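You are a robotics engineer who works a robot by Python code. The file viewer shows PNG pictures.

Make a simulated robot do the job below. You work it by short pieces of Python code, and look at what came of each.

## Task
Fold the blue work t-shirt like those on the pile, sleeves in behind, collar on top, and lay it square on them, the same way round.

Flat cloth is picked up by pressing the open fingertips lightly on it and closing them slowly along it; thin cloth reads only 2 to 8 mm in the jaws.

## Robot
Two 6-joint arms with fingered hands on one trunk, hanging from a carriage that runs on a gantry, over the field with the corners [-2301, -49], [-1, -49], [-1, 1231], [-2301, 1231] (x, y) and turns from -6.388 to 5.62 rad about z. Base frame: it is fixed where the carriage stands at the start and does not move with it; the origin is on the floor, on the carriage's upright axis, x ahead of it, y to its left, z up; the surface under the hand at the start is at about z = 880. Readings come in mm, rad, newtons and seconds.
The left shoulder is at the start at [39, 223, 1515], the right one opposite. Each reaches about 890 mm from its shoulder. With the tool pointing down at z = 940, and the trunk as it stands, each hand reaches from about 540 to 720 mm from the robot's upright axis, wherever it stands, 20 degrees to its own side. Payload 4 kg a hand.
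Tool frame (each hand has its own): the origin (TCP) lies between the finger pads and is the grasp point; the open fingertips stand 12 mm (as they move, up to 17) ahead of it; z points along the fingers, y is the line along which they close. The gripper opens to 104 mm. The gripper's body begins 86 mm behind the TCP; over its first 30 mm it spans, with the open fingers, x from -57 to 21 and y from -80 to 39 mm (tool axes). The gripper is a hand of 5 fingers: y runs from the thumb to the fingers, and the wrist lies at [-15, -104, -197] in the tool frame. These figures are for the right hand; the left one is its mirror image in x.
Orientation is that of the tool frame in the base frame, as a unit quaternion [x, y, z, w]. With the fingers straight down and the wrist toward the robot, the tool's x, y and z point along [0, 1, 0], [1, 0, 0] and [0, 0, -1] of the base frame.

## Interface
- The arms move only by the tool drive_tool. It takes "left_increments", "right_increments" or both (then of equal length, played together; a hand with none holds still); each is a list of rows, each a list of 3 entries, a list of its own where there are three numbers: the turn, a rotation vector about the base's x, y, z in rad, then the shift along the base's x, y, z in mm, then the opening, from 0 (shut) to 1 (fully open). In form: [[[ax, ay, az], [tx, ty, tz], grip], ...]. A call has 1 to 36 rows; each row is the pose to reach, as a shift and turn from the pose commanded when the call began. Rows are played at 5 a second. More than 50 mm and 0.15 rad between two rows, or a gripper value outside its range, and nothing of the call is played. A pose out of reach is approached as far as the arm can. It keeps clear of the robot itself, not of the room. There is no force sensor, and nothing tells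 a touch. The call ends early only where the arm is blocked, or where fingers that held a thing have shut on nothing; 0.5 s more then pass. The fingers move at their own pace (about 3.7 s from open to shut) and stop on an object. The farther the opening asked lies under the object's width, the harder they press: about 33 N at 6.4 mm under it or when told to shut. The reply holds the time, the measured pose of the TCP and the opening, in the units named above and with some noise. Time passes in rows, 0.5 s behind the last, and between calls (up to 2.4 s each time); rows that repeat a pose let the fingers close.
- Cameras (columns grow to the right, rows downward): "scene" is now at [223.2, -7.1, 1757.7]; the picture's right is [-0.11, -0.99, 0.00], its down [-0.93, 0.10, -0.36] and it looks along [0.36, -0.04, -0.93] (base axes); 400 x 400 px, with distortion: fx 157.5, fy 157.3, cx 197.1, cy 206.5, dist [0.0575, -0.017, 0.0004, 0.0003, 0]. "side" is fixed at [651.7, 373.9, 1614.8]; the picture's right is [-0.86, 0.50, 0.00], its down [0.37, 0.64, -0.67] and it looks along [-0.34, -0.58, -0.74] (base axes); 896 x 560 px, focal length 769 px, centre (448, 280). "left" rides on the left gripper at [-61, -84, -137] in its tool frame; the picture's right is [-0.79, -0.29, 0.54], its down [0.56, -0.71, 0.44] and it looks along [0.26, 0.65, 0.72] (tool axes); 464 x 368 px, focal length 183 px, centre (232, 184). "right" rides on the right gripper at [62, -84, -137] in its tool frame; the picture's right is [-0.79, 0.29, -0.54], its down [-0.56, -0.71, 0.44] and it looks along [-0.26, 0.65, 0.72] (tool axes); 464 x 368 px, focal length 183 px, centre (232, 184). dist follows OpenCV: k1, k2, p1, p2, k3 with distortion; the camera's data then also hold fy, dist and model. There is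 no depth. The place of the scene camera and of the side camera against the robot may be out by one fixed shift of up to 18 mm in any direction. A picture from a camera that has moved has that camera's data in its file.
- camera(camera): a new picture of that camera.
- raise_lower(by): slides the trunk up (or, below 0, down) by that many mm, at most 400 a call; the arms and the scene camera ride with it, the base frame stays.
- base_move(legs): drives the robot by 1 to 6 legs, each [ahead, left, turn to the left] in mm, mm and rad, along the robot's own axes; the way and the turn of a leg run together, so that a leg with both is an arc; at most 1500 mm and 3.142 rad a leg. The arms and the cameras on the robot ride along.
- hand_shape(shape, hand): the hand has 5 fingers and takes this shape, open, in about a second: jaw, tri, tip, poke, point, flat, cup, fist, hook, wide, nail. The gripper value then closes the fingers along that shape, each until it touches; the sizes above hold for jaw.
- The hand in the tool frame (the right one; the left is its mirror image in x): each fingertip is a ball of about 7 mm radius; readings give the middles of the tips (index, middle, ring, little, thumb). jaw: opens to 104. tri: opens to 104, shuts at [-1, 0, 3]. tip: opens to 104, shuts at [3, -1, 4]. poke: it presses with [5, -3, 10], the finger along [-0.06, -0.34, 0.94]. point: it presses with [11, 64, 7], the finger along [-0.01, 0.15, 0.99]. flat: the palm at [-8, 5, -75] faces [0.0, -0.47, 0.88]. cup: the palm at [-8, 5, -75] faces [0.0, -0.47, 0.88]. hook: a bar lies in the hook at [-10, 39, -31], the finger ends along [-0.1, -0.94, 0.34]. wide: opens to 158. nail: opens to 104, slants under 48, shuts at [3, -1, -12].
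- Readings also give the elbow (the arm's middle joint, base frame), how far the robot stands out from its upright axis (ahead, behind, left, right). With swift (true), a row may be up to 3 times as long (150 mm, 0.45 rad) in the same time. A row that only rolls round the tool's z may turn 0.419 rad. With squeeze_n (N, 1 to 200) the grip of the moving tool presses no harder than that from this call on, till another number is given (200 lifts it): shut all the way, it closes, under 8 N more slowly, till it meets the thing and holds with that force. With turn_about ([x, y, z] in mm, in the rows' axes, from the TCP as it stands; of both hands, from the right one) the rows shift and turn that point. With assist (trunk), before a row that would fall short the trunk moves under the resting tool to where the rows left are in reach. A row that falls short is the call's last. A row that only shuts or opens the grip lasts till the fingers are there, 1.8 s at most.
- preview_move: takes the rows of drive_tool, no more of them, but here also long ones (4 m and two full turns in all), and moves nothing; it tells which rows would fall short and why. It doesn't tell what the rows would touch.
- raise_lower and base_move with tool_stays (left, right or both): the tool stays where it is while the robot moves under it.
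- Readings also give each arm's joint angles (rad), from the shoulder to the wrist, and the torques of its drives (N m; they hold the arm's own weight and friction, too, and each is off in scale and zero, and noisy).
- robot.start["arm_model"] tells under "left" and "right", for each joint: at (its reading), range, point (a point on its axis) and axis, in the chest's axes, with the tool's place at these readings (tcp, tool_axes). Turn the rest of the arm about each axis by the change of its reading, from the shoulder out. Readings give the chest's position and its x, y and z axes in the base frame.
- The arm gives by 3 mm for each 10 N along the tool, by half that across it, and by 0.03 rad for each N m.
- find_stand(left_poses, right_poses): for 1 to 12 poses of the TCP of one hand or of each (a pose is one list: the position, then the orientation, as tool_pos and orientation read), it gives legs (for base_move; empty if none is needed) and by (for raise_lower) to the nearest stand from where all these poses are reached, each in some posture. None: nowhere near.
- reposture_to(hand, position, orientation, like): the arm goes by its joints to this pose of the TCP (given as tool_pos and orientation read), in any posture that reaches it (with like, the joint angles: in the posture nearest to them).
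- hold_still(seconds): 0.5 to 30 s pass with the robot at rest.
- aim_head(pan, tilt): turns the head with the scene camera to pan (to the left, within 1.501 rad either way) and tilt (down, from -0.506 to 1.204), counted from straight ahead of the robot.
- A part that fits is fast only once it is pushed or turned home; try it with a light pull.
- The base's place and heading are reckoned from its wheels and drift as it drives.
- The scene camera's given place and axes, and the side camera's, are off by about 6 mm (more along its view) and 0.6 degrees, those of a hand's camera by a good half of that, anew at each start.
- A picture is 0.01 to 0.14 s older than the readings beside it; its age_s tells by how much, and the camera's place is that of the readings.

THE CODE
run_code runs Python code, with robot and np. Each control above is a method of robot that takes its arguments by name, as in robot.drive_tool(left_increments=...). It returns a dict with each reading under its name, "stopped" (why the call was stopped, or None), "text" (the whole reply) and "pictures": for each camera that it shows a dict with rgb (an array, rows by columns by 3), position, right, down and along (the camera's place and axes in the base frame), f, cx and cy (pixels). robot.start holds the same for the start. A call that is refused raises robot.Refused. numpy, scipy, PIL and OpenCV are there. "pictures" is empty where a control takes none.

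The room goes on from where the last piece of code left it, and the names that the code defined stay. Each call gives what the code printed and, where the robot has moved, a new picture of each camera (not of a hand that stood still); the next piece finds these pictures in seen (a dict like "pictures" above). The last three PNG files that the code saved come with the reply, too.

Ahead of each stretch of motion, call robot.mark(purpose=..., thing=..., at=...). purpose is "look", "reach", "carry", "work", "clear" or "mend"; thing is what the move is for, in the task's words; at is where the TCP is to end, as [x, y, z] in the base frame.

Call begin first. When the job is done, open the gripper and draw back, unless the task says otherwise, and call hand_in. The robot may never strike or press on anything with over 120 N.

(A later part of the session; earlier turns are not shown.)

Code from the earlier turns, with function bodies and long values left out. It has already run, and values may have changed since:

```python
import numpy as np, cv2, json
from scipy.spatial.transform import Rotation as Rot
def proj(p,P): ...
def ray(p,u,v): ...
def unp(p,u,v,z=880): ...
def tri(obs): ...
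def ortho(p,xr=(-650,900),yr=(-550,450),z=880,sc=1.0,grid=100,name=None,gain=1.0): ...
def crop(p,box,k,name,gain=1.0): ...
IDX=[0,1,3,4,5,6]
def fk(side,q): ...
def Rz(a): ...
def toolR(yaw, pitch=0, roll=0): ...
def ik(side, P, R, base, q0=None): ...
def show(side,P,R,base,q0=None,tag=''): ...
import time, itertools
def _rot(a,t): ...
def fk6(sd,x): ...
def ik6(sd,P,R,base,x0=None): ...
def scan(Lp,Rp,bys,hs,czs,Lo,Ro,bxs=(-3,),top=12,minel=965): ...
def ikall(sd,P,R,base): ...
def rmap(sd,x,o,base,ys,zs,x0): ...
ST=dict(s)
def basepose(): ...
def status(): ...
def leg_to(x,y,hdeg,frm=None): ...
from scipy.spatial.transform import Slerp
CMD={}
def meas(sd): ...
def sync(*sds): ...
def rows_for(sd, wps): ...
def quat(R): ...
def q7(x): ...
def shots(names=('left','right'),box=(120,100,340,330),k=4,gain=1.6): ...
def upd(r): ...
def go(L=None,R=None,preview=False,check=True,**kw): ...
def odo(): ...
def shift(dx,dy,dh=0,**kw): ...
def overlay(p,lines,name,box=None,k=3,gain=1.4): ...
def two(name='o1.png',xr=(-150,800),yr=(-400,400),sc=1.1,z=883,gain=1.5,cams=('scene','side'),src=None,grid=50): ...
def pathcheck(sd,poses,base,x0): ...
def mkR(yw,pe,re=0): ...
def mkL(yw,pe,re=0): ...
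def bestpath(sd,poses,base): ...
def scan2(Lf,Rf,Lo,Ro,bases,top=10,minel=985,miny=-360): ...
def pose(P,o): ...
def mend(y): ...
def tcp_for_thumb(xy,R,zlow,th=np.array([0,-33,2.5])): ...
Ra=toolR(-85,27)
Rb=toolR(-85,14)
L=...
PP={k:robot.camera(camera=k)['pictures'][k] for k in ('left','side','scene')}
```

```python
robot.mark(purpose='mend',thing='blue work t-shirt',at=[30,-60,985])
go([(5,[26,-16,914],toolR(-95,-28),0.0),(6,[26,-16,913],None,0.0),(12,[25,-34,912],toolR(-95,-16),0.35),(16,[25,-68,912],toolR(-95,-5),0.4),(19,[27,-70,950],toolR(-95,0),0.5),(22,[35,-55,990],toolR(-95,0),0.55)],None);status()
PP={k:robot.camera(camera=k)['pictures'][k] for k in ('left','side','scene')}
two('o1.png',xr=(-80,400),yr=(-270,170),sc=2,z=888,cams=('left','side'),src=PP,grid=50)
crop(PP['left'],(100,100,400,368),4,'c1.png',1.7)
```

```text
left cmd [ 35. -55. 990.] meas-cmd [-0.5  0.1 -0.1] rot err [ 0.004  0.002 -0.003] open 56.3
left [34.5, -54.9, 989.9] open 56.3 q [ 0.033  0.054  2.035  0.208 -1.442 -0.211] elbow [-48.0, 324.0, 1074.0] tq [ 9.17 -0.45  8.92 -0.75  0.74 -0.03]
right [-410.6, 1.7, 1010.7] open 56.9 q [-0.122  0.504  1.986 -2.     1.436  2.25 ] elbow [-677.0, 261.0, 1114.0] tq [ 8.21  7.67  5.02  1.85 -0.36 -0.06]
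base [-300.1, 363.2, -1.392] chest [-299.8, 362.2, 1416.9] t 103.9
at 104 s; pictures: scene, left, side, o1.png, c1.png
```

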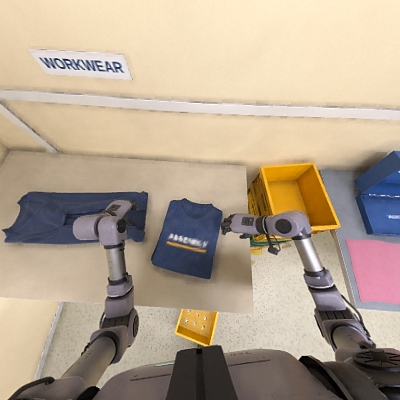

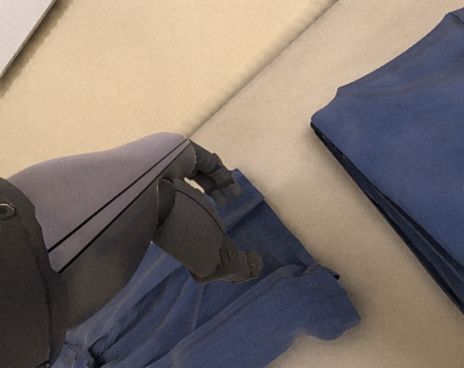

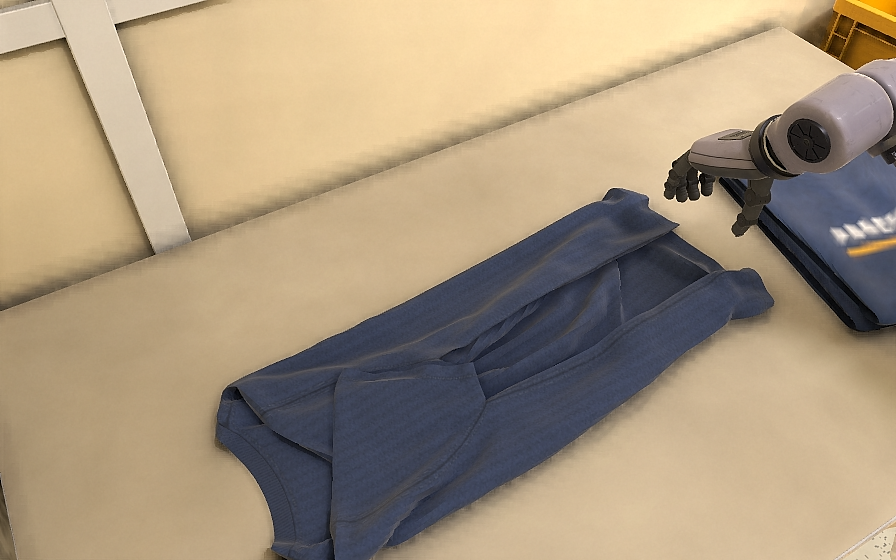

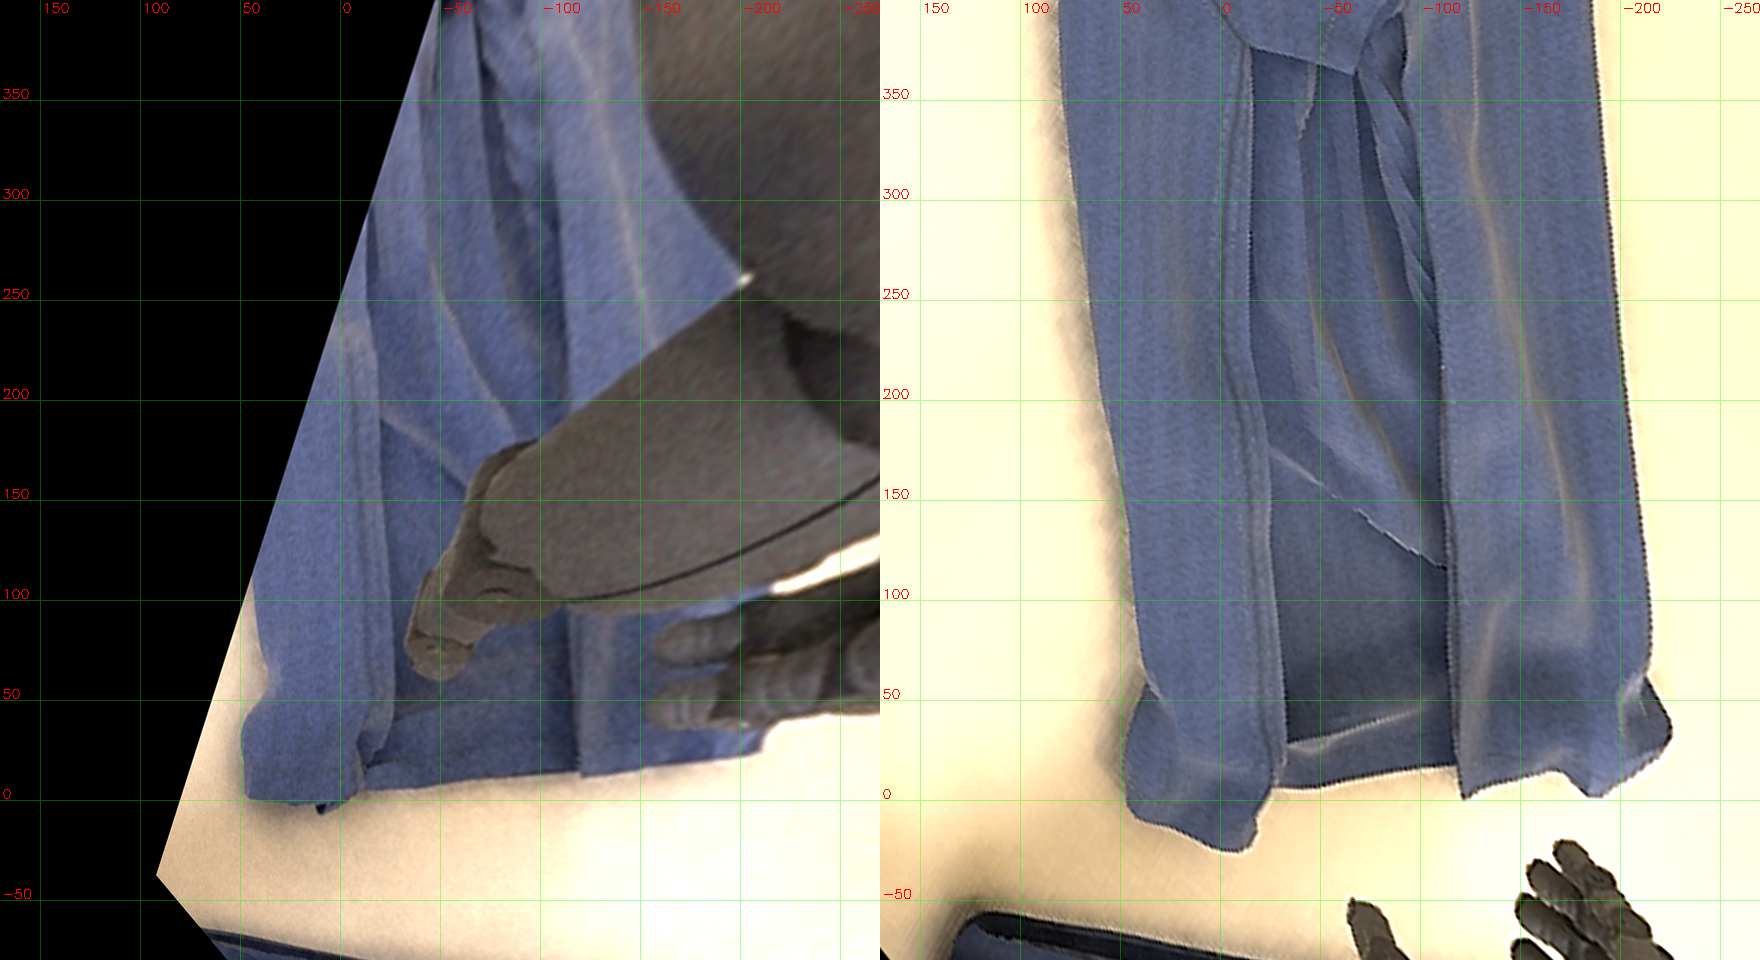

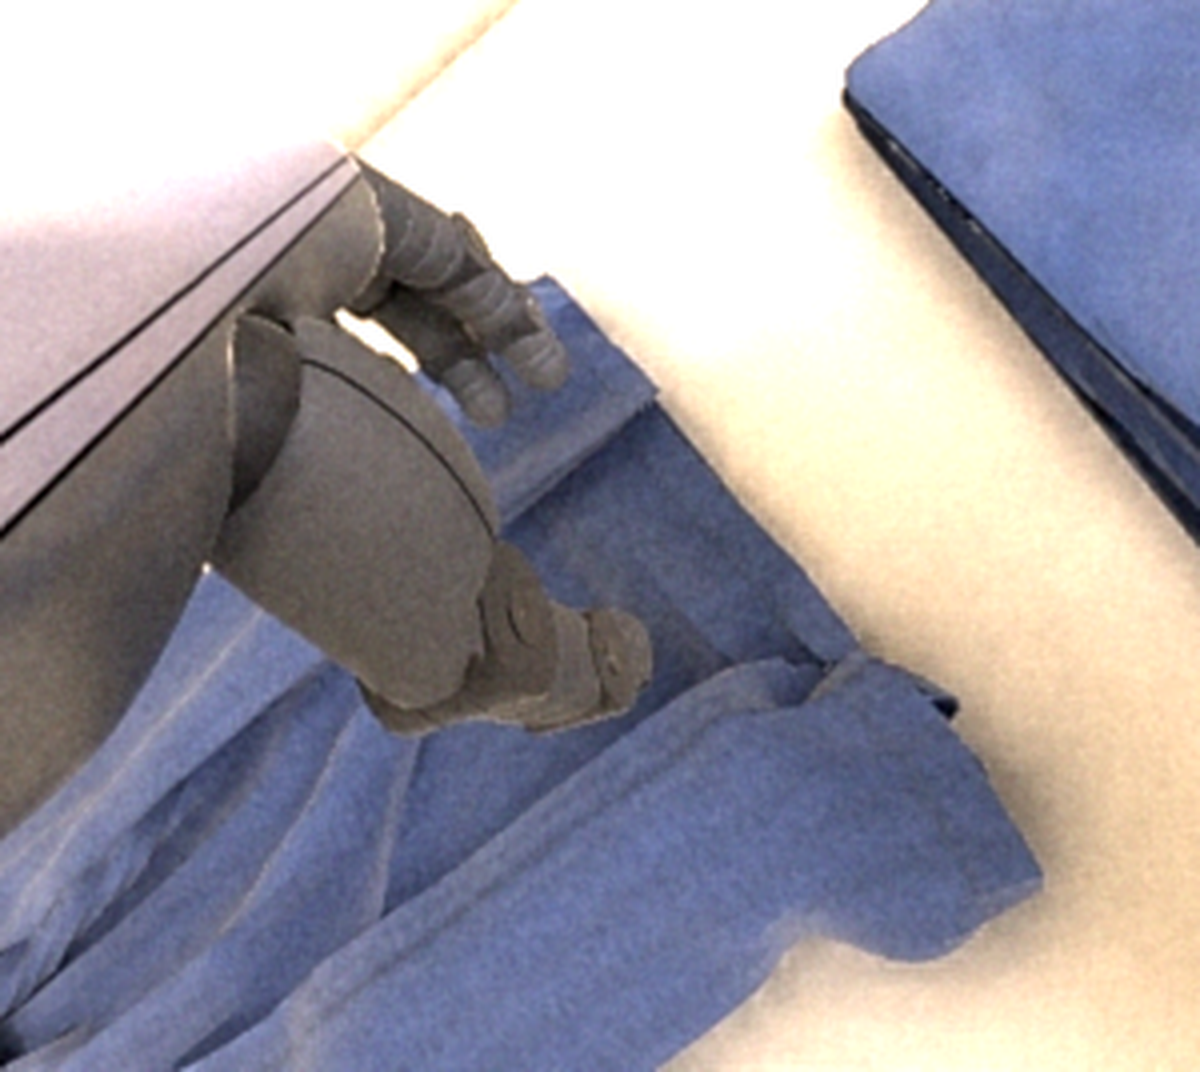

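```python
P7=dict(seen)
b=basepose()
def rel(ah,lf,z): 
    v=Rz(np.radians(b[2]))@np.array([ah,lf,0]);return [b[0]+v[0],b[1]+v[1],z]
def pv(sd,P,R):
    rows=rows_for(sd,[(1,P,R,None)])[0]
    t=robot.preview_move(**{sd+'_increments':rows})['text'].split('\n')[0];return t[:130]
q=np.array(ST['left_joint angles'])[IDX]
for ah in (450,550,620,660):
    for lf,yw in ((108,0),(108,-15),(108,-30),(70,-15)):
        x,n,m,W=ik6('left',rel(ah,lf,960),toolR(b[2]+yw),b,q)
        print(ah,lf,yw,x.round(2),round(n),pv('left',rel(ah,lf,960),toolR(b[2]+yw)))
```

```text
450 108 0 [-0.07 -0.4   1.91 -0.51 -1.14 -0.21] 109 left hand would fall short: row 1 (row 1: the arm would meet the robot's body; short by 100.0 mm and 0.175 rad; no clear posture r
450 108 -15 [-0.04 -0.4   1.94 -0.27 -1.26 -0.46] 64 left hand would fall short: row 1 (row 1: the arm would meet the robot's body; short by 90.0 mm and 0.0 rad; no clear posture reac
450 108 -30 [-0.   -0.4   1.94 -0.06 -1.39 -0.65] 14 left hand would fall short: row 1 (row 1: the arm would meet the robot's body; short by 76.0 mm and 0.14 rad; another posture of t
450 70 -15 [-0.04 -0.4   1.91 -0.39 -1.22 -0.5 ] 132 left hand would fall short: row 1 (row 1: the arm would meet the robot's body; short by 128.0 mm and 0.0 rad; no clear posture rea
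550 108 0 [ 0.22 -0.4   1.56 -0.45 -1.13  0.01] 26 left hand would fall short: row 1 (row 1: the arm would meet the robot's body; short by 105.0 mm and 0.175 rad; no clear posture r
550 108 -15 [ 0.24 -0.38  1.6  -0.21 -1.21 -0.28] 0 left hand would fall short: row 1 (row 1: the arm would meet the robot's body; short by 92.0 mm and 0.0 rad; the last pose is in r
550 108 -30 [ 0.28 -0.31  1.61  0.01 -1.32 -0.52] 0 left hand would fall short: row 1 (row 1: the arm would meet the robot's body; short by 70.0 mm and 0.105 rad; another posture of 
550 70 -15 [ 0.24 -0.4   1.55 -0.31 -1.17 -0.27] 43 left hand would fall short: row 1 (row 1: the arm would meet the robot's body; short by 131.0 mm and 0.0 rad; no clear posture rea
620 108 0 [ 0.43 -0.36  1.27 -0.4  -1.07  0.12] 0 left hand would fall short: row 1 (row 1: the arm would meet the robot's body; short by 123.0 mm and 0.157 rad; the last pose is i
620 108 -15 [ 0.45 -0.3   1.31 -0.16 -1.13 -0.2 ] 0 left hand would fall short: row 1 (row 1: the arm would meet the robot's body; short by 102.0 mm and 0.0 rad; the last pose is in 
620 108 -30 [ 0.48 -0.24  1.3   0.07 -1.21 -0.48] 0 every row is in reach
620 70 -15 [ 0.46 -0.38  1.25 -0.24 -1.09 -0.16] 0 left hand would fall short: row 1 (row 1: the arm would meet the robot's body; short by 147.0 mm and 0.0 rad; the last pose is in 
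660 108 0 [ 0.57 -0.31  1.06 -0.37 -1.01  0.18] 0 left hand would fall short: row 1 (row 1: the arm would meet the robot's body; short by 135.0 mm and 0.14 rad; the last pose is in
660 108 -15 [ 0.58 -0.27  1.09 -0.13 -1.05 -0.16] 0 every row is in reach
660 108 -30 [ 0.62 -0.21  1.08  0.1  -1.12 -0.47] 0 every row is in reach
660 70 -15 [ 0.6  -0.33  1.03 -0.21 -1.01 -0.11] 0 left hand would fall short: row 1 (row 1: the arm would meet the robot's body; short by 158.0 mm and 0.0 rad; the last pose is in
at 104 s; pictures: scene, side
```

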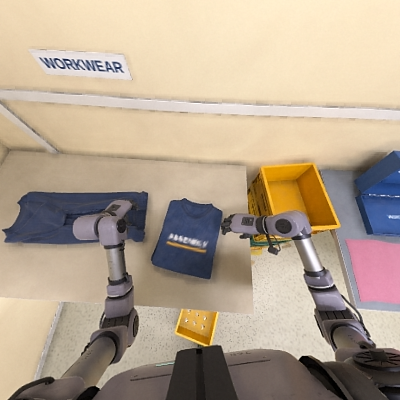

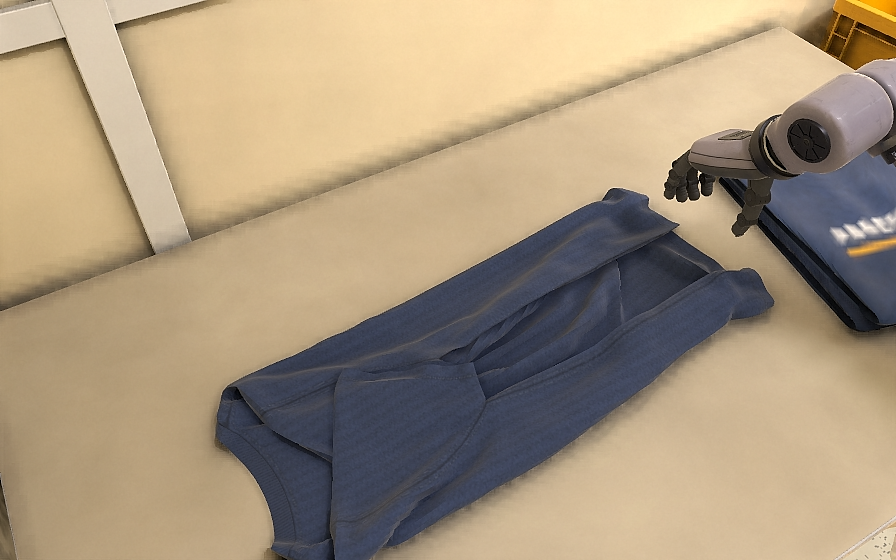

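```python
def pvfull(sd,P,R):
    rows=rows_for(sd,[(1,P,R,None)])[0]
    return robot.preview_move(**{sd+'_increments':rows})['text'].split('\n')[0]
print(pvfull('left',rel(550,108,960),toolR(b[2]-15)))
print(pvfull('left',rel(620,108,960),toolR(b[2])))
def world_fk(sd,x,base):
    p,r,_,_=fk6(sd,np.array(x,float));B=Rz(np.radians(base[2]))
    return B@p+[base[0],base[1],base[3]],B@r
import re
for j1,el in ((-0.3,2.2),(0.0,1.9),(0.2,1.7),(0.4,1.4),(0.5,1.3),(0.6,1.1),(0.8,0.9),(1.0,1.0)):
    seq=[[j1,j2,el,0,-1.1,-0.3] for j2 in np.r_[0.05,np.arange(-0.06,-0.401,-0.02)]]
    p0,R0_=CMD['left'];rows=[]
    for x in seq:
        P,R=world_fk('left',x,b);rows.append([[float(v) for v in Rot.from_matrix(R@R0_.T).as_rotvec()],[float(v) for v in P-p0],0.55])
    t=robot.preview_move(left_increments=rows)['text'].split('\n')[0]
    m=re.search(r'row (\d+)',t)
    print(j1,el,'limit j2 ~',round(seq[int(m.group(1))-2][1],2) if m else 'none',t[:90])
```

```text
left hand would fall short: row 1 (row 1: the arm would meet the robot's body; short by 92.0 mm and 0.0 rad; the last pose is in reach with the trunk moved by 200.0 mm; with assist the robot looks for a place from which the rows are in reach)
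left hand would fall short: row 1 (row 1: the arm would meet the robot's body; short by 123.0 mm and 0.157 rad; the last pose is in reach with the trunk moved by 150.0 mm; with assist the robot looks for a place from which the rows are in reach)
-0.3 2.2 limit j2 ~ -0.2 left hand would fall short: row 10, 11, 12, 13, 14, 15, 16, 17, 18, 19 (row 10: the arm wo
0.0 1.9 limit j2 ~ -0.2 left hand would fall short: row 10, 11, 12, 13, 14, 15, 16, 17, 18, 19 (row 10: the arm wo
0.2 1.7 limit j2 ~ -0.2 left hand would fall short: row 10, 11, 12, 13, 14, 15, 16, 17, 18, 19 (row 10: the arm wo
0.4 1.4 limit j2 ~ -0.22 left hand would fall short: row 11, 12, 13, 14, 15, 16, 17, 18, 19 (row 11: the arm would 
0.5 1.3 limit j2 ~ -0.26 left hand would fall short: row 13, 14, 15, 16, 17, 18, 19 (row 13: the arm would meet the
0.6 1.1 limit j2 ~ -0.3 left hand would fall short: row 15, 16, 17, 18, 19 (row 15: the arm would meet the robot's
0.8 0.9 limit j2 ~ -0.36 left hand would fall short: row 18, 19 (row 18: the arm would meet the robot's body; short
1.0 1.0 limit j2 ~ none every row is in reach
at 104 s; pictures: scene, side
```

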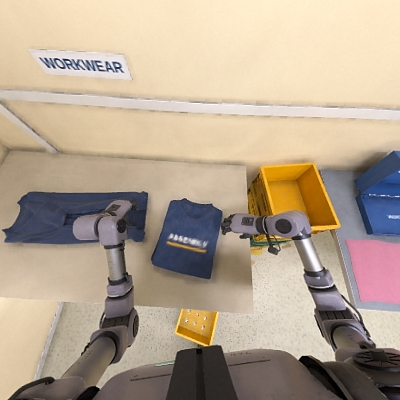

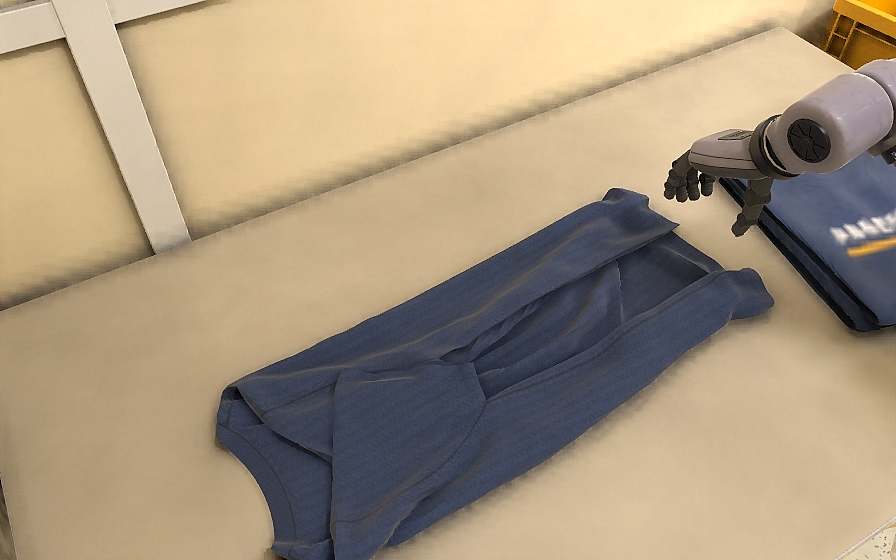

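```python
def j2lim(j1): return np.interp(j1,[0.33,0.5,0.6,0.8,0.95],[-0.195,-0.255,-0.295,-0.355,-0.40])
def follow(sd,seq,x0,n=5,verbose=True):
    # seq: list of (P,(yaw,pitch,roll),base)
    x=np.array(x0,float);worst=9
    for i,(P,o,bs) in enumerate(seq):
        sub=[1.0] if i==0 else np.linspace(0,1,n+1)[1:]
        w=9
        for t in sub:
            P0_,o0,b0=seq[max(i-1,0)]
            R=Slerp([0,1],Rot.from_matrix([toolR(*o0),toolR(*o)]))(t).as_matrix()
            x,e,m,W=ik6(sd,np.array(P0_)*(1-t)+np.array(P)*t,R,np.array(b0)*(1-t)+np.array(bs)*t,x)
            w=min(w,m,2*(x[1]-j2lim(x[0])))
        worst=min(worst,w)
        if verbose: print(' ',sd[0],P,o,'m %.2f'%w,x.round(2),'elb',W[2].round(),'miny %d'%W[2:,1].min(),'minz %d'%W[2:,2].min())
    return worst
def half(yw,cz,bx0=-60):
    b0=(bx0,-45,0,cz);b1=(bx0-230,-45,-2,cz);b2=(bx0-440,-45,-4.5,cz)
    L=[([597,57,892],(4-yw,2,0),b0),([545,53,1030],(4-yw-3,15,0),b0),([450,46,1135],(4-yw-5,30,0),b0),([450,46,1135],(4-yw-5,30,0),b1),([240,30,1135],(4-yw-5,30,0),b2),([130,22,1060],(4-yw-5,40,0),b2),([45,16,925],(4-yw-5,45,0),b2)]
    R=[([608,-158,892],(4+yw,2,0),b0),([558,-162,1030],(4+yw+3,15,0),b0),([465,-169,1135],(4+yw+5,30,0),b0),([465,-169,1135],(4+yw+5,30,0),b1),([255,-185,1135],(4+yw+5,30,0),b2),([145,-193,1060],(4+yw+5,40,0),b2),([60,-199,925],(4+yw+5,45,0),b2)]
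    return L,R
for yw,cz in ((20,1380),(30,1400)):
    L,R=half(yw,cz);print(yw,cz)
    follow('left',L,[0.6,-0.2,1.1,0.1,-1.1,-0.4]);follow('right',R,[0.6,-0.2,1.1,-0.1,-1.1,0.4]);follow('right',R,[0.6,0,1.1,-2.8,1.1,2.6])
```

```text
20 1380
  l [597, 57, 892] (-16, 2, 0) m 0.02 [ 0.55 -0.26  1.04 -0.11 -0.93 -0.18] elb [ 180.   88. 1113.] miny 68 minz 1042
  l [545, 53, 1030] (-19, 15, 0) m -0.37 [ 0.34 -0.38  1.74 -0.08 -1.22 -0.38] elb [ 115.   49. 1090.] miny 44 minz 1089
  l [450, 46, 1135] (-21, 30, 0) m -1.34 [ 0.16 -0.4   2.31 -0.07 -1.4  -0.69] elb [  59.   43. 1072.] miny 43 minz 1071
  l [450, 46, 1135] (-21, 30, 0) m -0.87 [ 0.67 -0.22  1.45  0.13 -0.99 -0.31] elb [ -13.   94. 1135.] miny 81 minz 1134
  l [240, 30, 1135] (-21, 30, 0) m 0.19 [ 0.65 -0.21  1.49  0.1  -1.   -0.27] elb [-222.   86. 1129.] miny 70 minz 1129
  l [130, 22, 1060] (-21, 40, 0) m -0.24 [ 0.18 -0.31  1.85  0.2  -0.78 -0.5 ] elb [-361.   62. 1064.] miny 53 minz 1063
  l [45, 16, 925] (-21, 45, 0) m -0.24 [-0.13 -0.26  1.8   0.74 -0.41 -1.01] elb [-464.   87. 1046.] miny 76 minz 983
  r [608, -158, 892] (24, 2, 0) m 0.18 [ 0.61 -0.21  0.98  0.06 -0.95 -0.38] elb [ 198. -197. 1122.] miny -216 minz 1042
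  r [558, -162, 1030] (27, 15, 0) m -0.06 [ 0.4  -0.25  1.71  0.15 -1.28 -0.45] elb [ 138. -184. 1084.] miny -244 minz 1084
  r [465, -169, 1135] (29, 30, 0) m -0.20 [ 0.2  -0.29  2.28  0.28 -1.45 -0.49] elb [  75. -168. 1063.] miny -273 minz 1063
  r [465, -169, 1135] (29, 30, 0) m -0.10 [ 0.78 -0.15  1.28  0.42 -1.02 -0.51] elb [   5. -228. 1160.] miny -273 minz 1160
  r [255, -185, 1135] (29, 30, 0) m 0.24 [ 0.82 -0.16  1.23  0.45 -1.01 -0.55] elb [-206. -236. 1169.] miny -289 minz 1169
  r [145, -193, 1060] (29, 40, 0) m 0.13 [ 0.34 -0.13  1.7   0.63 -0.91 -0.69] elb [-332. -236. 1069.] miny -306 minz 1068
  r [60, -199, 925] (29, 45, 0) m 0.15 [ 0.04 -0.03  1.66  1.13 -0.64 -1.15] elb [-434. -265. 1037.] miny -315 minz 982
  r [608, -158, 892] (24, 2, 0) m 0.07 [ 0.62  0.01  0.88 -2.79  0.89  2.58] elb [ 204. -273. 1117.] miny -273 minz 1042
  r [558, -162, 1030] (27, 15, 0) m 0.09 [ 0.41  0.09  1.57 -2.65  1.16  2.67] elb [ 143. -299. 1077.] miny -301 minz 1077
  r [465, -169, 1135] (29, 30, 0) m 0.14 [ 0.2   0.29  2.08 -2.44  1.13  2.87] elb [  76. -365. 1063.] miny -365 minz 1062
  r [465, -169, 1135] (29, 30, 0) m 0.23 [ 0.8   0.06  1.03 -2.39  0.87  2.39] elb [   9. -300. 1163.] miny -308 minz 1159
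  r [255, -185, 1135] (29, 30, 0) m 0.44 [ 0.84  0.04  0.96 -2.36  0.86  2.32] elb [-204. -304. 1172.] miny -315 minz 1164
  r [145, -193, 1060] (29, 40, 0) m 0.45 [ 0.36  0.08  1.38 -2.07  0.72  2.13] elb [-331. -310. 1070.] miny -321 minz 1056
  r [60, -199, 925] (29, 45, 0) m 0.42 [ 0.07  0.02  1.24 -1.42  0.59  1.31] elb [-424. -281. 1039.] miny -315 minz 982
30 1400
  l [597, 57, 892] (-26, 2, 0) m 0.14 [ 0.59 -0.22  0.95  0.08 -0.91 -0.42] elb [ 191.  103. 1137.] miny 85 minz 1042
  l [545, 53, 1030] (-29, 15, 0) m -0.17 [ 0.35 -0.29  1.7   0.14 -1.25 -0.51] elb [ 122.   80. 1101.] miny 74 minz 1100
  l [450, 46, 1135] (-31, 30, 0) m -0.49 [ 0.13 -0.4   2.28  0.22 -1.43 -0.64] elb [  51.   43. 1090.] miny 43 minz 1089
  l [450, 46, 1135] (-31, 30, 0) m -0.32 [ 0.68 -0.13  1.41  0.4  -1.03 -0.49] elb [  -6.  123. 1154.] miny 113 minz 1154
  l [240, 30, 1135] (-31, 30, 0) m 0.27 [ 0.66 -0.12  1.45  0.38 -1.03 -0.45] elb [-214.  116. 1148.] miny 103 minz 1147
  l [130, 22, 1060] (-31, 40, 0) m 0.05 [ 0.2  -0.17  1.82  0.51 -0.83 -0.63] elb [-350.  109. 1074.] miny 100 minz 1073
  l [45, 16, 925] (-31, 45, 0) m 0.06 [-0.09 -0.11  1.73  1.05 -0.52 -1.18] elb [-445.  136. 1057.] miny 110 minz 983
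  r [608, -158, 892] (34, 2, 0) m 0.24 [ 0.67 -0.16  0.85  0.24 -0.94 -0.62] elb [ 214. -212. 1152.] miny -232 minz 1042
  r [558, -162, 1030] (37, 15, 0) m 0.13 [ 0.42 -0.16  1.65  0.35 -1.31 -0.59] elb [ 145. -212. 1102.] miny -265 minz 1101
  r [465, -169, 1135] (39, 30, 0) m 0.09 [ 0.19 -0.1   2.23  0.56 -1.43 -0.49] elb [  75. -233. 1070.] miny -299 minz 1069
  r [465, -169, 1135] (39, 30, 0) m 0.20 [ 0.83 -0.07  1.17  0.67 -1.06 -0.72] elb [  17. -254. 1191.] miny -299 minz 1190
  r [255, -185, 1135] (39, 30, 0) m 0.31 [ 0.87 -0.09  1.09  0.7  -1.06 -0.77] elb [-194. -262. 1203.] miny -315 minz 1202
  r [145, -193, 1060] (39, 40, 0) m 0.32 [ 0.39 -0.03  1.59  0.91 -0.98 -0.86] elb [-318. -274. 1094.] miny -334 minz 1093
  r [60, -199, 925] (39, 45, 0) m 0.37 [ 0.12  0.07  1.5   1.38 -0.79 -1.35] elb [-407. -301. 1063.] miny -344 minz 982
  r [608, -158, 892] (34, 2, 0) m 0.26 [ 0.69  0.03  0.66 -2.6   0.83  2.27] elb [ 221. -279. 1153.] miny -281 minz 1042
  r [558, -162, 1030] (37, 15, 0) m 0.27 [ 0.43  0.12  1.43 -2.46  1.14  2.43] elb [ 150. -310. 1102.] miny -314 minz 1101
  r [465, -169, 1135] (39, 30, 0) m 0.38 [ 0.2   0.32  1.94 -2.2   1.09  2.62] elb [  76. -376. 1086.] miny -375 minz 1086
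  r [465, -169, 1135] (39, 30, 0) m 0.47 [ 0.86  0.08  0.82 -2.14  0.91  2.07] elb [  21. -307. 1199.] miny -317 minz 1180
  r [255, -185, 1135] (39, 30, 0) m 0.43 [ 0.9   0.06  0.73 -2.12  0.91  2.  ] elb [-191. -312. 1211.] miny -325 minz 1187
  r [145, -193, 1060] (39, 40, 0) m 0.47 [ 0.42  0.1   1.2  -1.83  0.84  1.85] elb [-314. -318. 1100.] miny -334 minz 1074
  r [60, -199, 925] (39, 45, 0) m 0.47 [ 0.16  0.07  1.06 -1.35  0.79  1.22] elb [-394. -300. 1066.] miny -344 minz 982
at 104 s; pictures: none, as the robot has not moved
```

```python
def half(yl,yr,cz,b0,b2,f=0.5):
    b0=b0+(cz,);b2=b2+(cz,);b1=tuple(np.array(b0)*(1-f)+np.array(b2)*f)
    L=[([597,57,892],(yl,2,0),b0),([545,53,1030],(yl-8,15,0),b0),([455,46,1130],(yl-14,28,0),b0),([455,46,1130],(yl-14,28,0),b1),([245,30,1130],(yl-14,30,0),b2),([135,22,1040],(yl-12,40,0),b2),([42,15,928],(yl-10,45,0),b2)]
    R=[([608,-158,892],(yr,2,0),b0),([558,-162,1030],(yr+3,15,0),b0),([468,-169,1130],(yr+5,28,0),b0),([468,-169,1130],(yr+5,28,0),b1),([258,-185,1130],(yr+5,30,0),b2),([148,-193,1040],(yr+3,40,0),b2),([56,-200,928],(yr,45,0),b2)]
    return L,R
out=[]
for cz,x0,y0,h0 in itertools.product((1380,1417),(-30,-70),(-40,0,40),(-4,-8,-12,-16)):
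    for y2,h2 in ((-40,-6),(-40,-9),(0,-12)):
        L,R=half(-18,20,cz,(x0,y0,h0),(x0-440,y2,h2))
        a=follow('left',L,[0.6,-0.2,1.1,0.1,-1.1,-0.4],n=2,verbose=False)
        if a<0: continue
        c=follow('right',R,[0.6,0,1.1,-2.7,1.1,2.4],n=2,verbose=False)
        out.append((round(min(a,c),2),round(a,2),round(c,2),cz,(x0,y0,h0),(x0-440,y2,h2)))
out.sort(key=lambda a:-a[0])
for o in out[:8]:print(o)
o=out[0];L,R=half(-18,20,*o[3:]);follow('left',L,[0.6,-0.2,1.1,0.1,-1.1,-0.4]);follow('right',R,[0.6,0,1.1,-2.7,1.1,2.4])
```

```text
(np.float64(-0.33), np.float64(0.05), np.float64(-0.33), 1380, (-70, -40, -12), (-510, -40, -6))
(np.float64(-0.33), np.float64(0.11), np.float64(-0.33), 1380, (-70, -40, -12), (-510, -40, -9))
(np.float64(-0.36), np.float64(0.01), np.float64(-0.36), 1417, (-30, -40, -16), (-470, -40, -6))
(np.float64(-0.36), np.float64(0.01), np.float64(-0.36), 1417, (-30, -40, -16), (-470, -40, -9))
(np.float64(-0.37), np.float64(0.04), np.float64(-0.37), 1417, (-30, -40, -12), (-470, -40, -6))
(np.float64(-0.37), np.float64(0.05), np.float64(-0.37), 1417, (-30, -40, -12), (-470, -40, -9))
(np.float64(-2.12), np.float64(0.01), np.float64(-2.12), 1417, (-70, 0, -16), (-510, -40, -6))
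(np.float64(-2.12), np.float64(0.01), np.float64(-2.12), 1417, (-70, 0, -16), (-510, -40, -9))
  l [597, 57, 892] (-18, 2, 0) m 0.35 [ 0.43 -0.05  1.26  0.02 -1.02 -0.1 ] elb [ 179.  116. 1081.] miny 91 minz 1042
  l [545, 53, 1030] (-26, 15, 0) m 0.28 [ 0.27 -0.05  1.9   0.16 -1.28 -0.23] elb [ 129.  128. 1056.] miny 107 minz 1056
  l [455, 46, 1130] (-32, 28, 0) m 0.11 [ 0.1  -0.08  2.4   0.27 -1.42 -0.27] elb [  72.  128. 1042.] miny 115 minz 1041
  l [455, 46, 1130] (-32, 28, 0) m 0.26 [ 0.65  0.02  1.52  0.43 -1.11 -0.37] elb [  15.  144. 1125.] miny 128 minz 1124
  l [245, 30, 1130] (-32, 30, 0) m 0.32 [ 0.7  -0.08  1.41  0.4  -1.04 -0.44] elb [-206.  125. 1138.] miny 110 minz 1138
  l [135, 22, 1040] (-30, 40, 0) m 0.09 [ 0.23 -0.15  1.78  0.48 -0.8  -0.59] elb [-348.  115. 1055.] miny 102 minz 1055
  l [42, 15, 928] (-28, 45, 0) m 0.04 [-0.1  -0.16  1.8   0.86 -0.49 -1.03] elb [-457.  122. 1039.] miny 102 minz 986
  r [608, -158, 892] (20, 2, 0) m -0.16 [ 0.98 -0.18  0.14 -2.8   0.53  2.46] elb [ 230. -268. 1223.] miny -267 minz 1042
  r [558, -162, 1030] (23, 15, 0) m -0.37 [ 0.51 -0.18  1.36 -2.81  1.11  2.53] elb [ 124. -245. 1100.] miny -257 minz 1099
  r [468, -169, 1130] (25, 28, 0) m 0.08 [ 0.3  -0.13  1.92 -2.64  1.27  2.57] elb [  59. -250. 1063.] miny -270 minz 1063
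  r [468, -169, 1130] (25, 28, 0) m 0.19 [ 0.89 -0.09  0.87 -2.51  0.81  2.38] elb [   2. -281. 1188.] miny -289 minz 1176
  r [258, -185, 1130] (25, 30, 0) m 0.33 [ 0.87 -0.    0.88 -2.41  0.79  2.35] elb [-212. -294. 1182.] miny -304 minz 1169
  r [148, -193, 1040] (23, 40, 0) m 0.40 [ 0.37  0.02  1.31 -2.14  0.61  2.12] elb [-343. -288. 1070.] miny -299 minz 1050
  r [56, -200, 928] (20, 45, 0) m 0.27 [ 0.05 -0.06  1.28 -1.44  0.44  1.29] elb [-445. -250. 1038.] miny -287 minz 985
at 104 s; pictures: none, as the robot has not moved
```

```python
def half(yl,yr,cz,b0,b2,f=0.5):
    b0=b0+(cz,);b2=b2+(cz,);b1=tuple(np.array(b0)*(1-f)+np.array(b2)*f)
    L=[([597,57,892],(yl,2,0),b0),([585,56,940],(yl,6,-6),b0),([545,53,1030],(yl,15,-14),b0),([460,46,1130],(yl,28,-20),b0),([460,46,1130],(yl,28,-20),b1),([245,30,1130],(yl,30,-20),b2),([135,22,1040],(yl,40,-15),b2),([42,15,928],(yl,45,-10),b2)]
    R=[([608,-158,892],(yr,2,0),b0),([597,-159,940],(yr,6,5),b0),([558,-162,1030],(yr,15,10),b0),([473,-169,1130],(yr,28,10),b0),([473,-169,1130],(yr,28,10),b1),([258,-185,1130],(yr,30,10),b2),([148,-193,1040],(yr,40,5),b2),([56,-200,928],(yr,45,0),b2)]
    return L,R
out=[]
for cz,x0,y0,h0 in itertools.product((1380,1417),(-20,-50),(-40,-10),(0,-3,-6)):
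    for y2,h2 in ((-40,-7),):
        L,R=half(-22,26,cz,(x0,y0,h0),(x0-440,y2,h2))
        a=follow('left',L,[0.6,-0.2,1.1,0.1,-1.1,-0.4],n=2,verbose=False)
        c=follow('right',R,[0.6,0,1.1,-2.7,1.1,2.4],n=2,verbose=False)
        out.append((round(min(a,c),2),round(a,2),round(c,2),cz,(x0,y0,h0),(x0-440,y2,h2)))
out.sort(key=lambda a:-a[0])
for o in out[:8]:print(o)
o=out[0];L,R=half(-22,26,*o[3:]);follow('left',L,[0.6,-0.2,1.1,0.1,-1.1,-0.4]);follow('right',R,[0.6,0,1.1,-2.7,1.1,2.4])
```

```text
(np.float64(-0.04), np.float64(-0.04), np.float64(0.14), 1417, (-50, -40, -6), (-490, -40, -7))
(np.float64(-0.09), np.float64(-0.09), np.float64(0.07), 1380, (-50, -40, -6), (-490, -40, -7))
(np.float64(-0.14), np.float64(-0.14), np.float64(0.09), 1417, (-20, -40, -6), (-460, -40, -7))
(np.float64(-0.21), np.float64(-0.21), np.float64(0.04), 1380, (-20, -40, -6), (-460, -40, -7))
(np.float64(-0.21), np.float64(-0.21), np.float64(0.14), 1417, (-50, -40, -3), (-490, -40, -7))
(np.float64(-0.27), np.float64(-0.27), np.float64(0.06), 1380, (-50, -40, -3), (-490, -40, -7))
(np.float64(-0.31), np.float64(-0.31), np.float64(0.1), 1417, (-20, -40, -3), (-460, -40, -7))
(np.float64(-0.36), np.float64(-0.36), np.float64(0.06), 1417, (-50, -40, 0), (-490, -40, -7))
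  l [597, 57, 892] (-22, 2, 0) m 0.19 [ 0.46 -0.15  1.11  0.04 -0.91 -0.27] elb [ 185.  108. 1126.] miny 87 minz 1042
  l [585, 56, 940] (-22, 6, -6) m 0.18 [ 0.39 -0.12  1.37  0.17 -1.05 -0.26] elb [ 165.  119. 1112.] miny 102 minz 1082
  l [545, 53, 1030] (-22, 15, -14) m 0.15 [ 0.25 -0.11  1.8   0.3  -1.21 -0.16] elb [ 121.  130. 1092.] miny 118 minz 1092
  l [460, 46, 1130] (-22, 28, -20) m -0.04 [ 0.02 -0.21  2.31  0.31 -1.29 -0.09] elb [  44.  101. 1082.] miny 100 minz 1081
  l [460, 46, 1130] (-22, 28, -20) m 0.09 [ 0.58 -0.02  1.49  0.45 -1.   -0.07] elb [   7.  147. 1146.] miny 135 minz 1145
  l [245, 30, 1130] (-22, 30, -20) m 0.36 [ 0.57 -0.04  1.48  0.42 -0.94 -0.07] elb [-215.  135. 1144.] miny 121 minz 1144
  l [135, 22, 1040] (-22, 40, -15) m 0.08 [ 0.12 -0.16  1.77  0.44 -0.64 -0.32] elb [-360.  115. 1083.] miny 100 minz 1083
  l [42, 15, 928] (-22, 45, -10) m 0.04 [-0.17 -0.15  1.74  0.99 -0.34 -0.99] elb [-456.  128. 1077.] miny 97 minz 982
  r [608, -158, 892] (26, 2, 0) m 0.14 [ 0.73 -0.07  0.53 -2.72  0.7   2.37] elb [ 219. -267. 1181.] miny -267 minz 1042
  r [597, -159, 940] (26, 6, 5) m 0.15 [ 0.61 -0.05  0.86 -2.64  0.89  2.43] elb [ 188. -273. 1152.] miny -279 minz 1083
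  r [558, -162, 1030] (26, 15, 10) m 0.24 [ 0.43  0.01  1.36 -2.52  1.08  2.58] elb [ 136. -286. 1117.] miny -297 minz 1108
  r [473, -169, 1130] (26, 28, 10) m 0.23 [ 0.2   0.11  1.92 -2.41  1.12  2.77] elb [  58. -315. 1088.] miny -324 minz 1087
  r [473, -169, 1130] (26, 28, 10) m 0.29 [ 0.81 -0.01  0.86 -2.31  0.82  2.38] elb [  14. -293. 1203.] miny -302 minz 1183
  r [258, -185, 1130] (26, 30, 10) m 0.39 [ 0.83  0.    0.81 -2.23  0.78  2.3 ] elb [-206. -300. 1206.] miny -312 minz 1181
  r [148, -193, 1040] (26, 40, 5) m 0.41 [ 0.33  0.01  1.21 -1.92  0.63  1.94] elb [-338. -286. 1102.] miny -303 minz 1068
  r [56, -200, 928] (26, 45, 0) m 0.31 [ 0.06 -0.04  1.15 -1.31  0.58  1.12] elb [-425. -258. 1076.] miny -306 minz 985
at 104 s; pictures: none, as the robot has not moved
```

```python
def sweep(legs,qs,frm=None):
    x,y,h,cz=frm or odo();h=np.radians(h);res=[]
    loc=[]
    for sd,q in qs.items():
        p,r,ps,_=fk6(sd,np.array(q));loc+= [(w,62) for w in ps[1:]]+[(p+r@np.array([sx,yy,0]),12) for sx in (-55,55) for yy in (-45,45)]+[(p+r@np.array([62 if sd=='right' else -62,-84,-137]),30)]
    for a,l,t in legs:
        my=999;mx=-999
        for i in range(40):
            hm=h+t/80;x+=(a*np.cos(hm)-l*np.sin(hm))/40;y+=(a*np.sin(hm)+l*np.cos(hm))/40;h+=t/40
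            for w,rad in loc:
                v=Rz(h)@w;my=min(my,y+v[1]-rad);mx=max(mx,x+v[0]+rad)
        res.append((round(x),round(y),round(np.degrees(h),1),'miny',round(my),'maxx',round(mx)))
    return res
def legs_via(*pts):
    cur=odo();out=[]
    for p in pts:
        out.append(leg_to(*p,cur));cur=tuple(p)+(cur[3],)
    return out
b=basepose()
PL=rel(560,175,1010);PR=rel(560,-85,1010);RL=toolR(b[2]-16,3);RR=toolR(b[2]+36,8,8)
ql=ik6('left',PL,RL,b,np.array(ST['left_joint angles'])[IDX]);qr=ik6('right',PR,RR,b,np.array(ST['right_joint angles'])[IDX])
print(ql[0].round(2),ql[1],qr[0].round(2),qr[1])
lg=legs_via((-130,190,-22),(-55,-38,-6));print(lg)
print(sweep(lg,{'left':ql[0],'right':qr[0]}))
go([(8,PL,RL,0.5)],[(8,PR,RR,0.5)],preview=True)
```

```text
[ 0.28 -0.2   1.76 -0.01 -1.37 -0.29] 0.012389147977353772 [ 0.33  0.06  1.51 -2.53  1.26  2.56] 0.000588374890712362
[[252.24267461278376, 23.668493354194194, 1.0080275645612475], [128.34699714205848, -203.7446562305734, 0.2792526803190927]]
[(-130, 190, np.float64(-22.0), 'miny', -323, 'maxx', 536), (-55, -38, np.float64(-6.0), 'miny', -375, 'maxx', 594)]
PREVIEW: ["left hand would fall short: row 8 (row 8: the arm would meet the robot's body; short by 6.0 mm and 0.0 rad; another posture of the arm reaches the last pose; with assist the robot looks for a place from which the rows are in reach)"]
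at 104 s; pictures: scene, side
```

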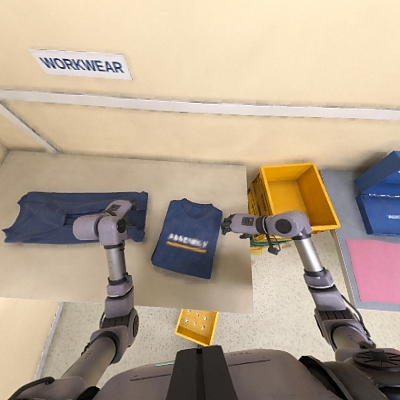

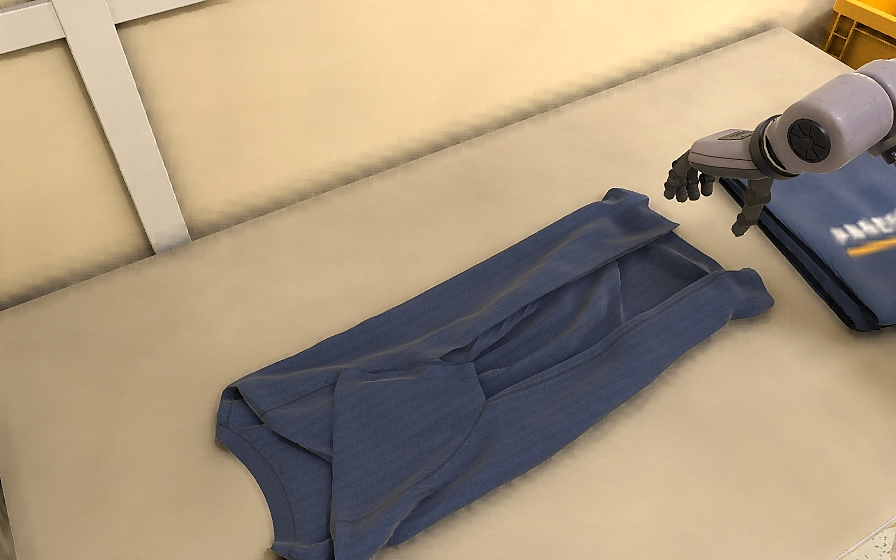

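```python
robot.mark(purpose='reach',thing='blue work t-shirt',at=[597,57,950])
r=go([(8,rel(575,190,1000),RL,0.5)],[(8,rel(570,-80,1000),RR,0.5)])
if r:
    upd(robot.base_move(legs=lg));sync();status()
    PP={k:robot.camera(camera=k)['pictures'][k] for k in ('left','right','side','scene')}
    two('o1.png',xr=(300,750),yr=(-270,170),sc=2,z=888,cams=('left','right'),src=PP,grid=50)
    two('o2.png',src=PP)
```

```text
left cmd [ -10.6 -169.8 1000. ] meas-cmd [-0.2 -0.2 -0.3] rot err [ 0.004 -0.005  0.003] open 52.9
right cmd [-277.2 -212.9 1000. ] meas-cmd [-0.   0.2 -0.1] rot err [0.008 0.004 0.   ] open 51.1
left [534.7, 84.3, 1000.1] open 52.9 q [ 0.307 -0.145  1.695  0.042 -1.328 -0.278] elbow [132.0, 116.0, 1101.0] tq [13.57 -3.65  9.3  -0.66  0.78  0.04]
right [497.1, -183.1, 1000.2] open 51.3 q [ 0.354  0.045  1.445 -2.541  1.23   2.532] elbow [99.0, -295.0, 1105.0] tq [20.27 -0.07  5.93  1.81 -0.53 -0.02]
base [-56.6, -38.1, -0.118] chest [-58.9, -35.6, 1416.9] t 110.5
at 111 s; pictures: scene, right, left, side, o1.png, o2.png
```

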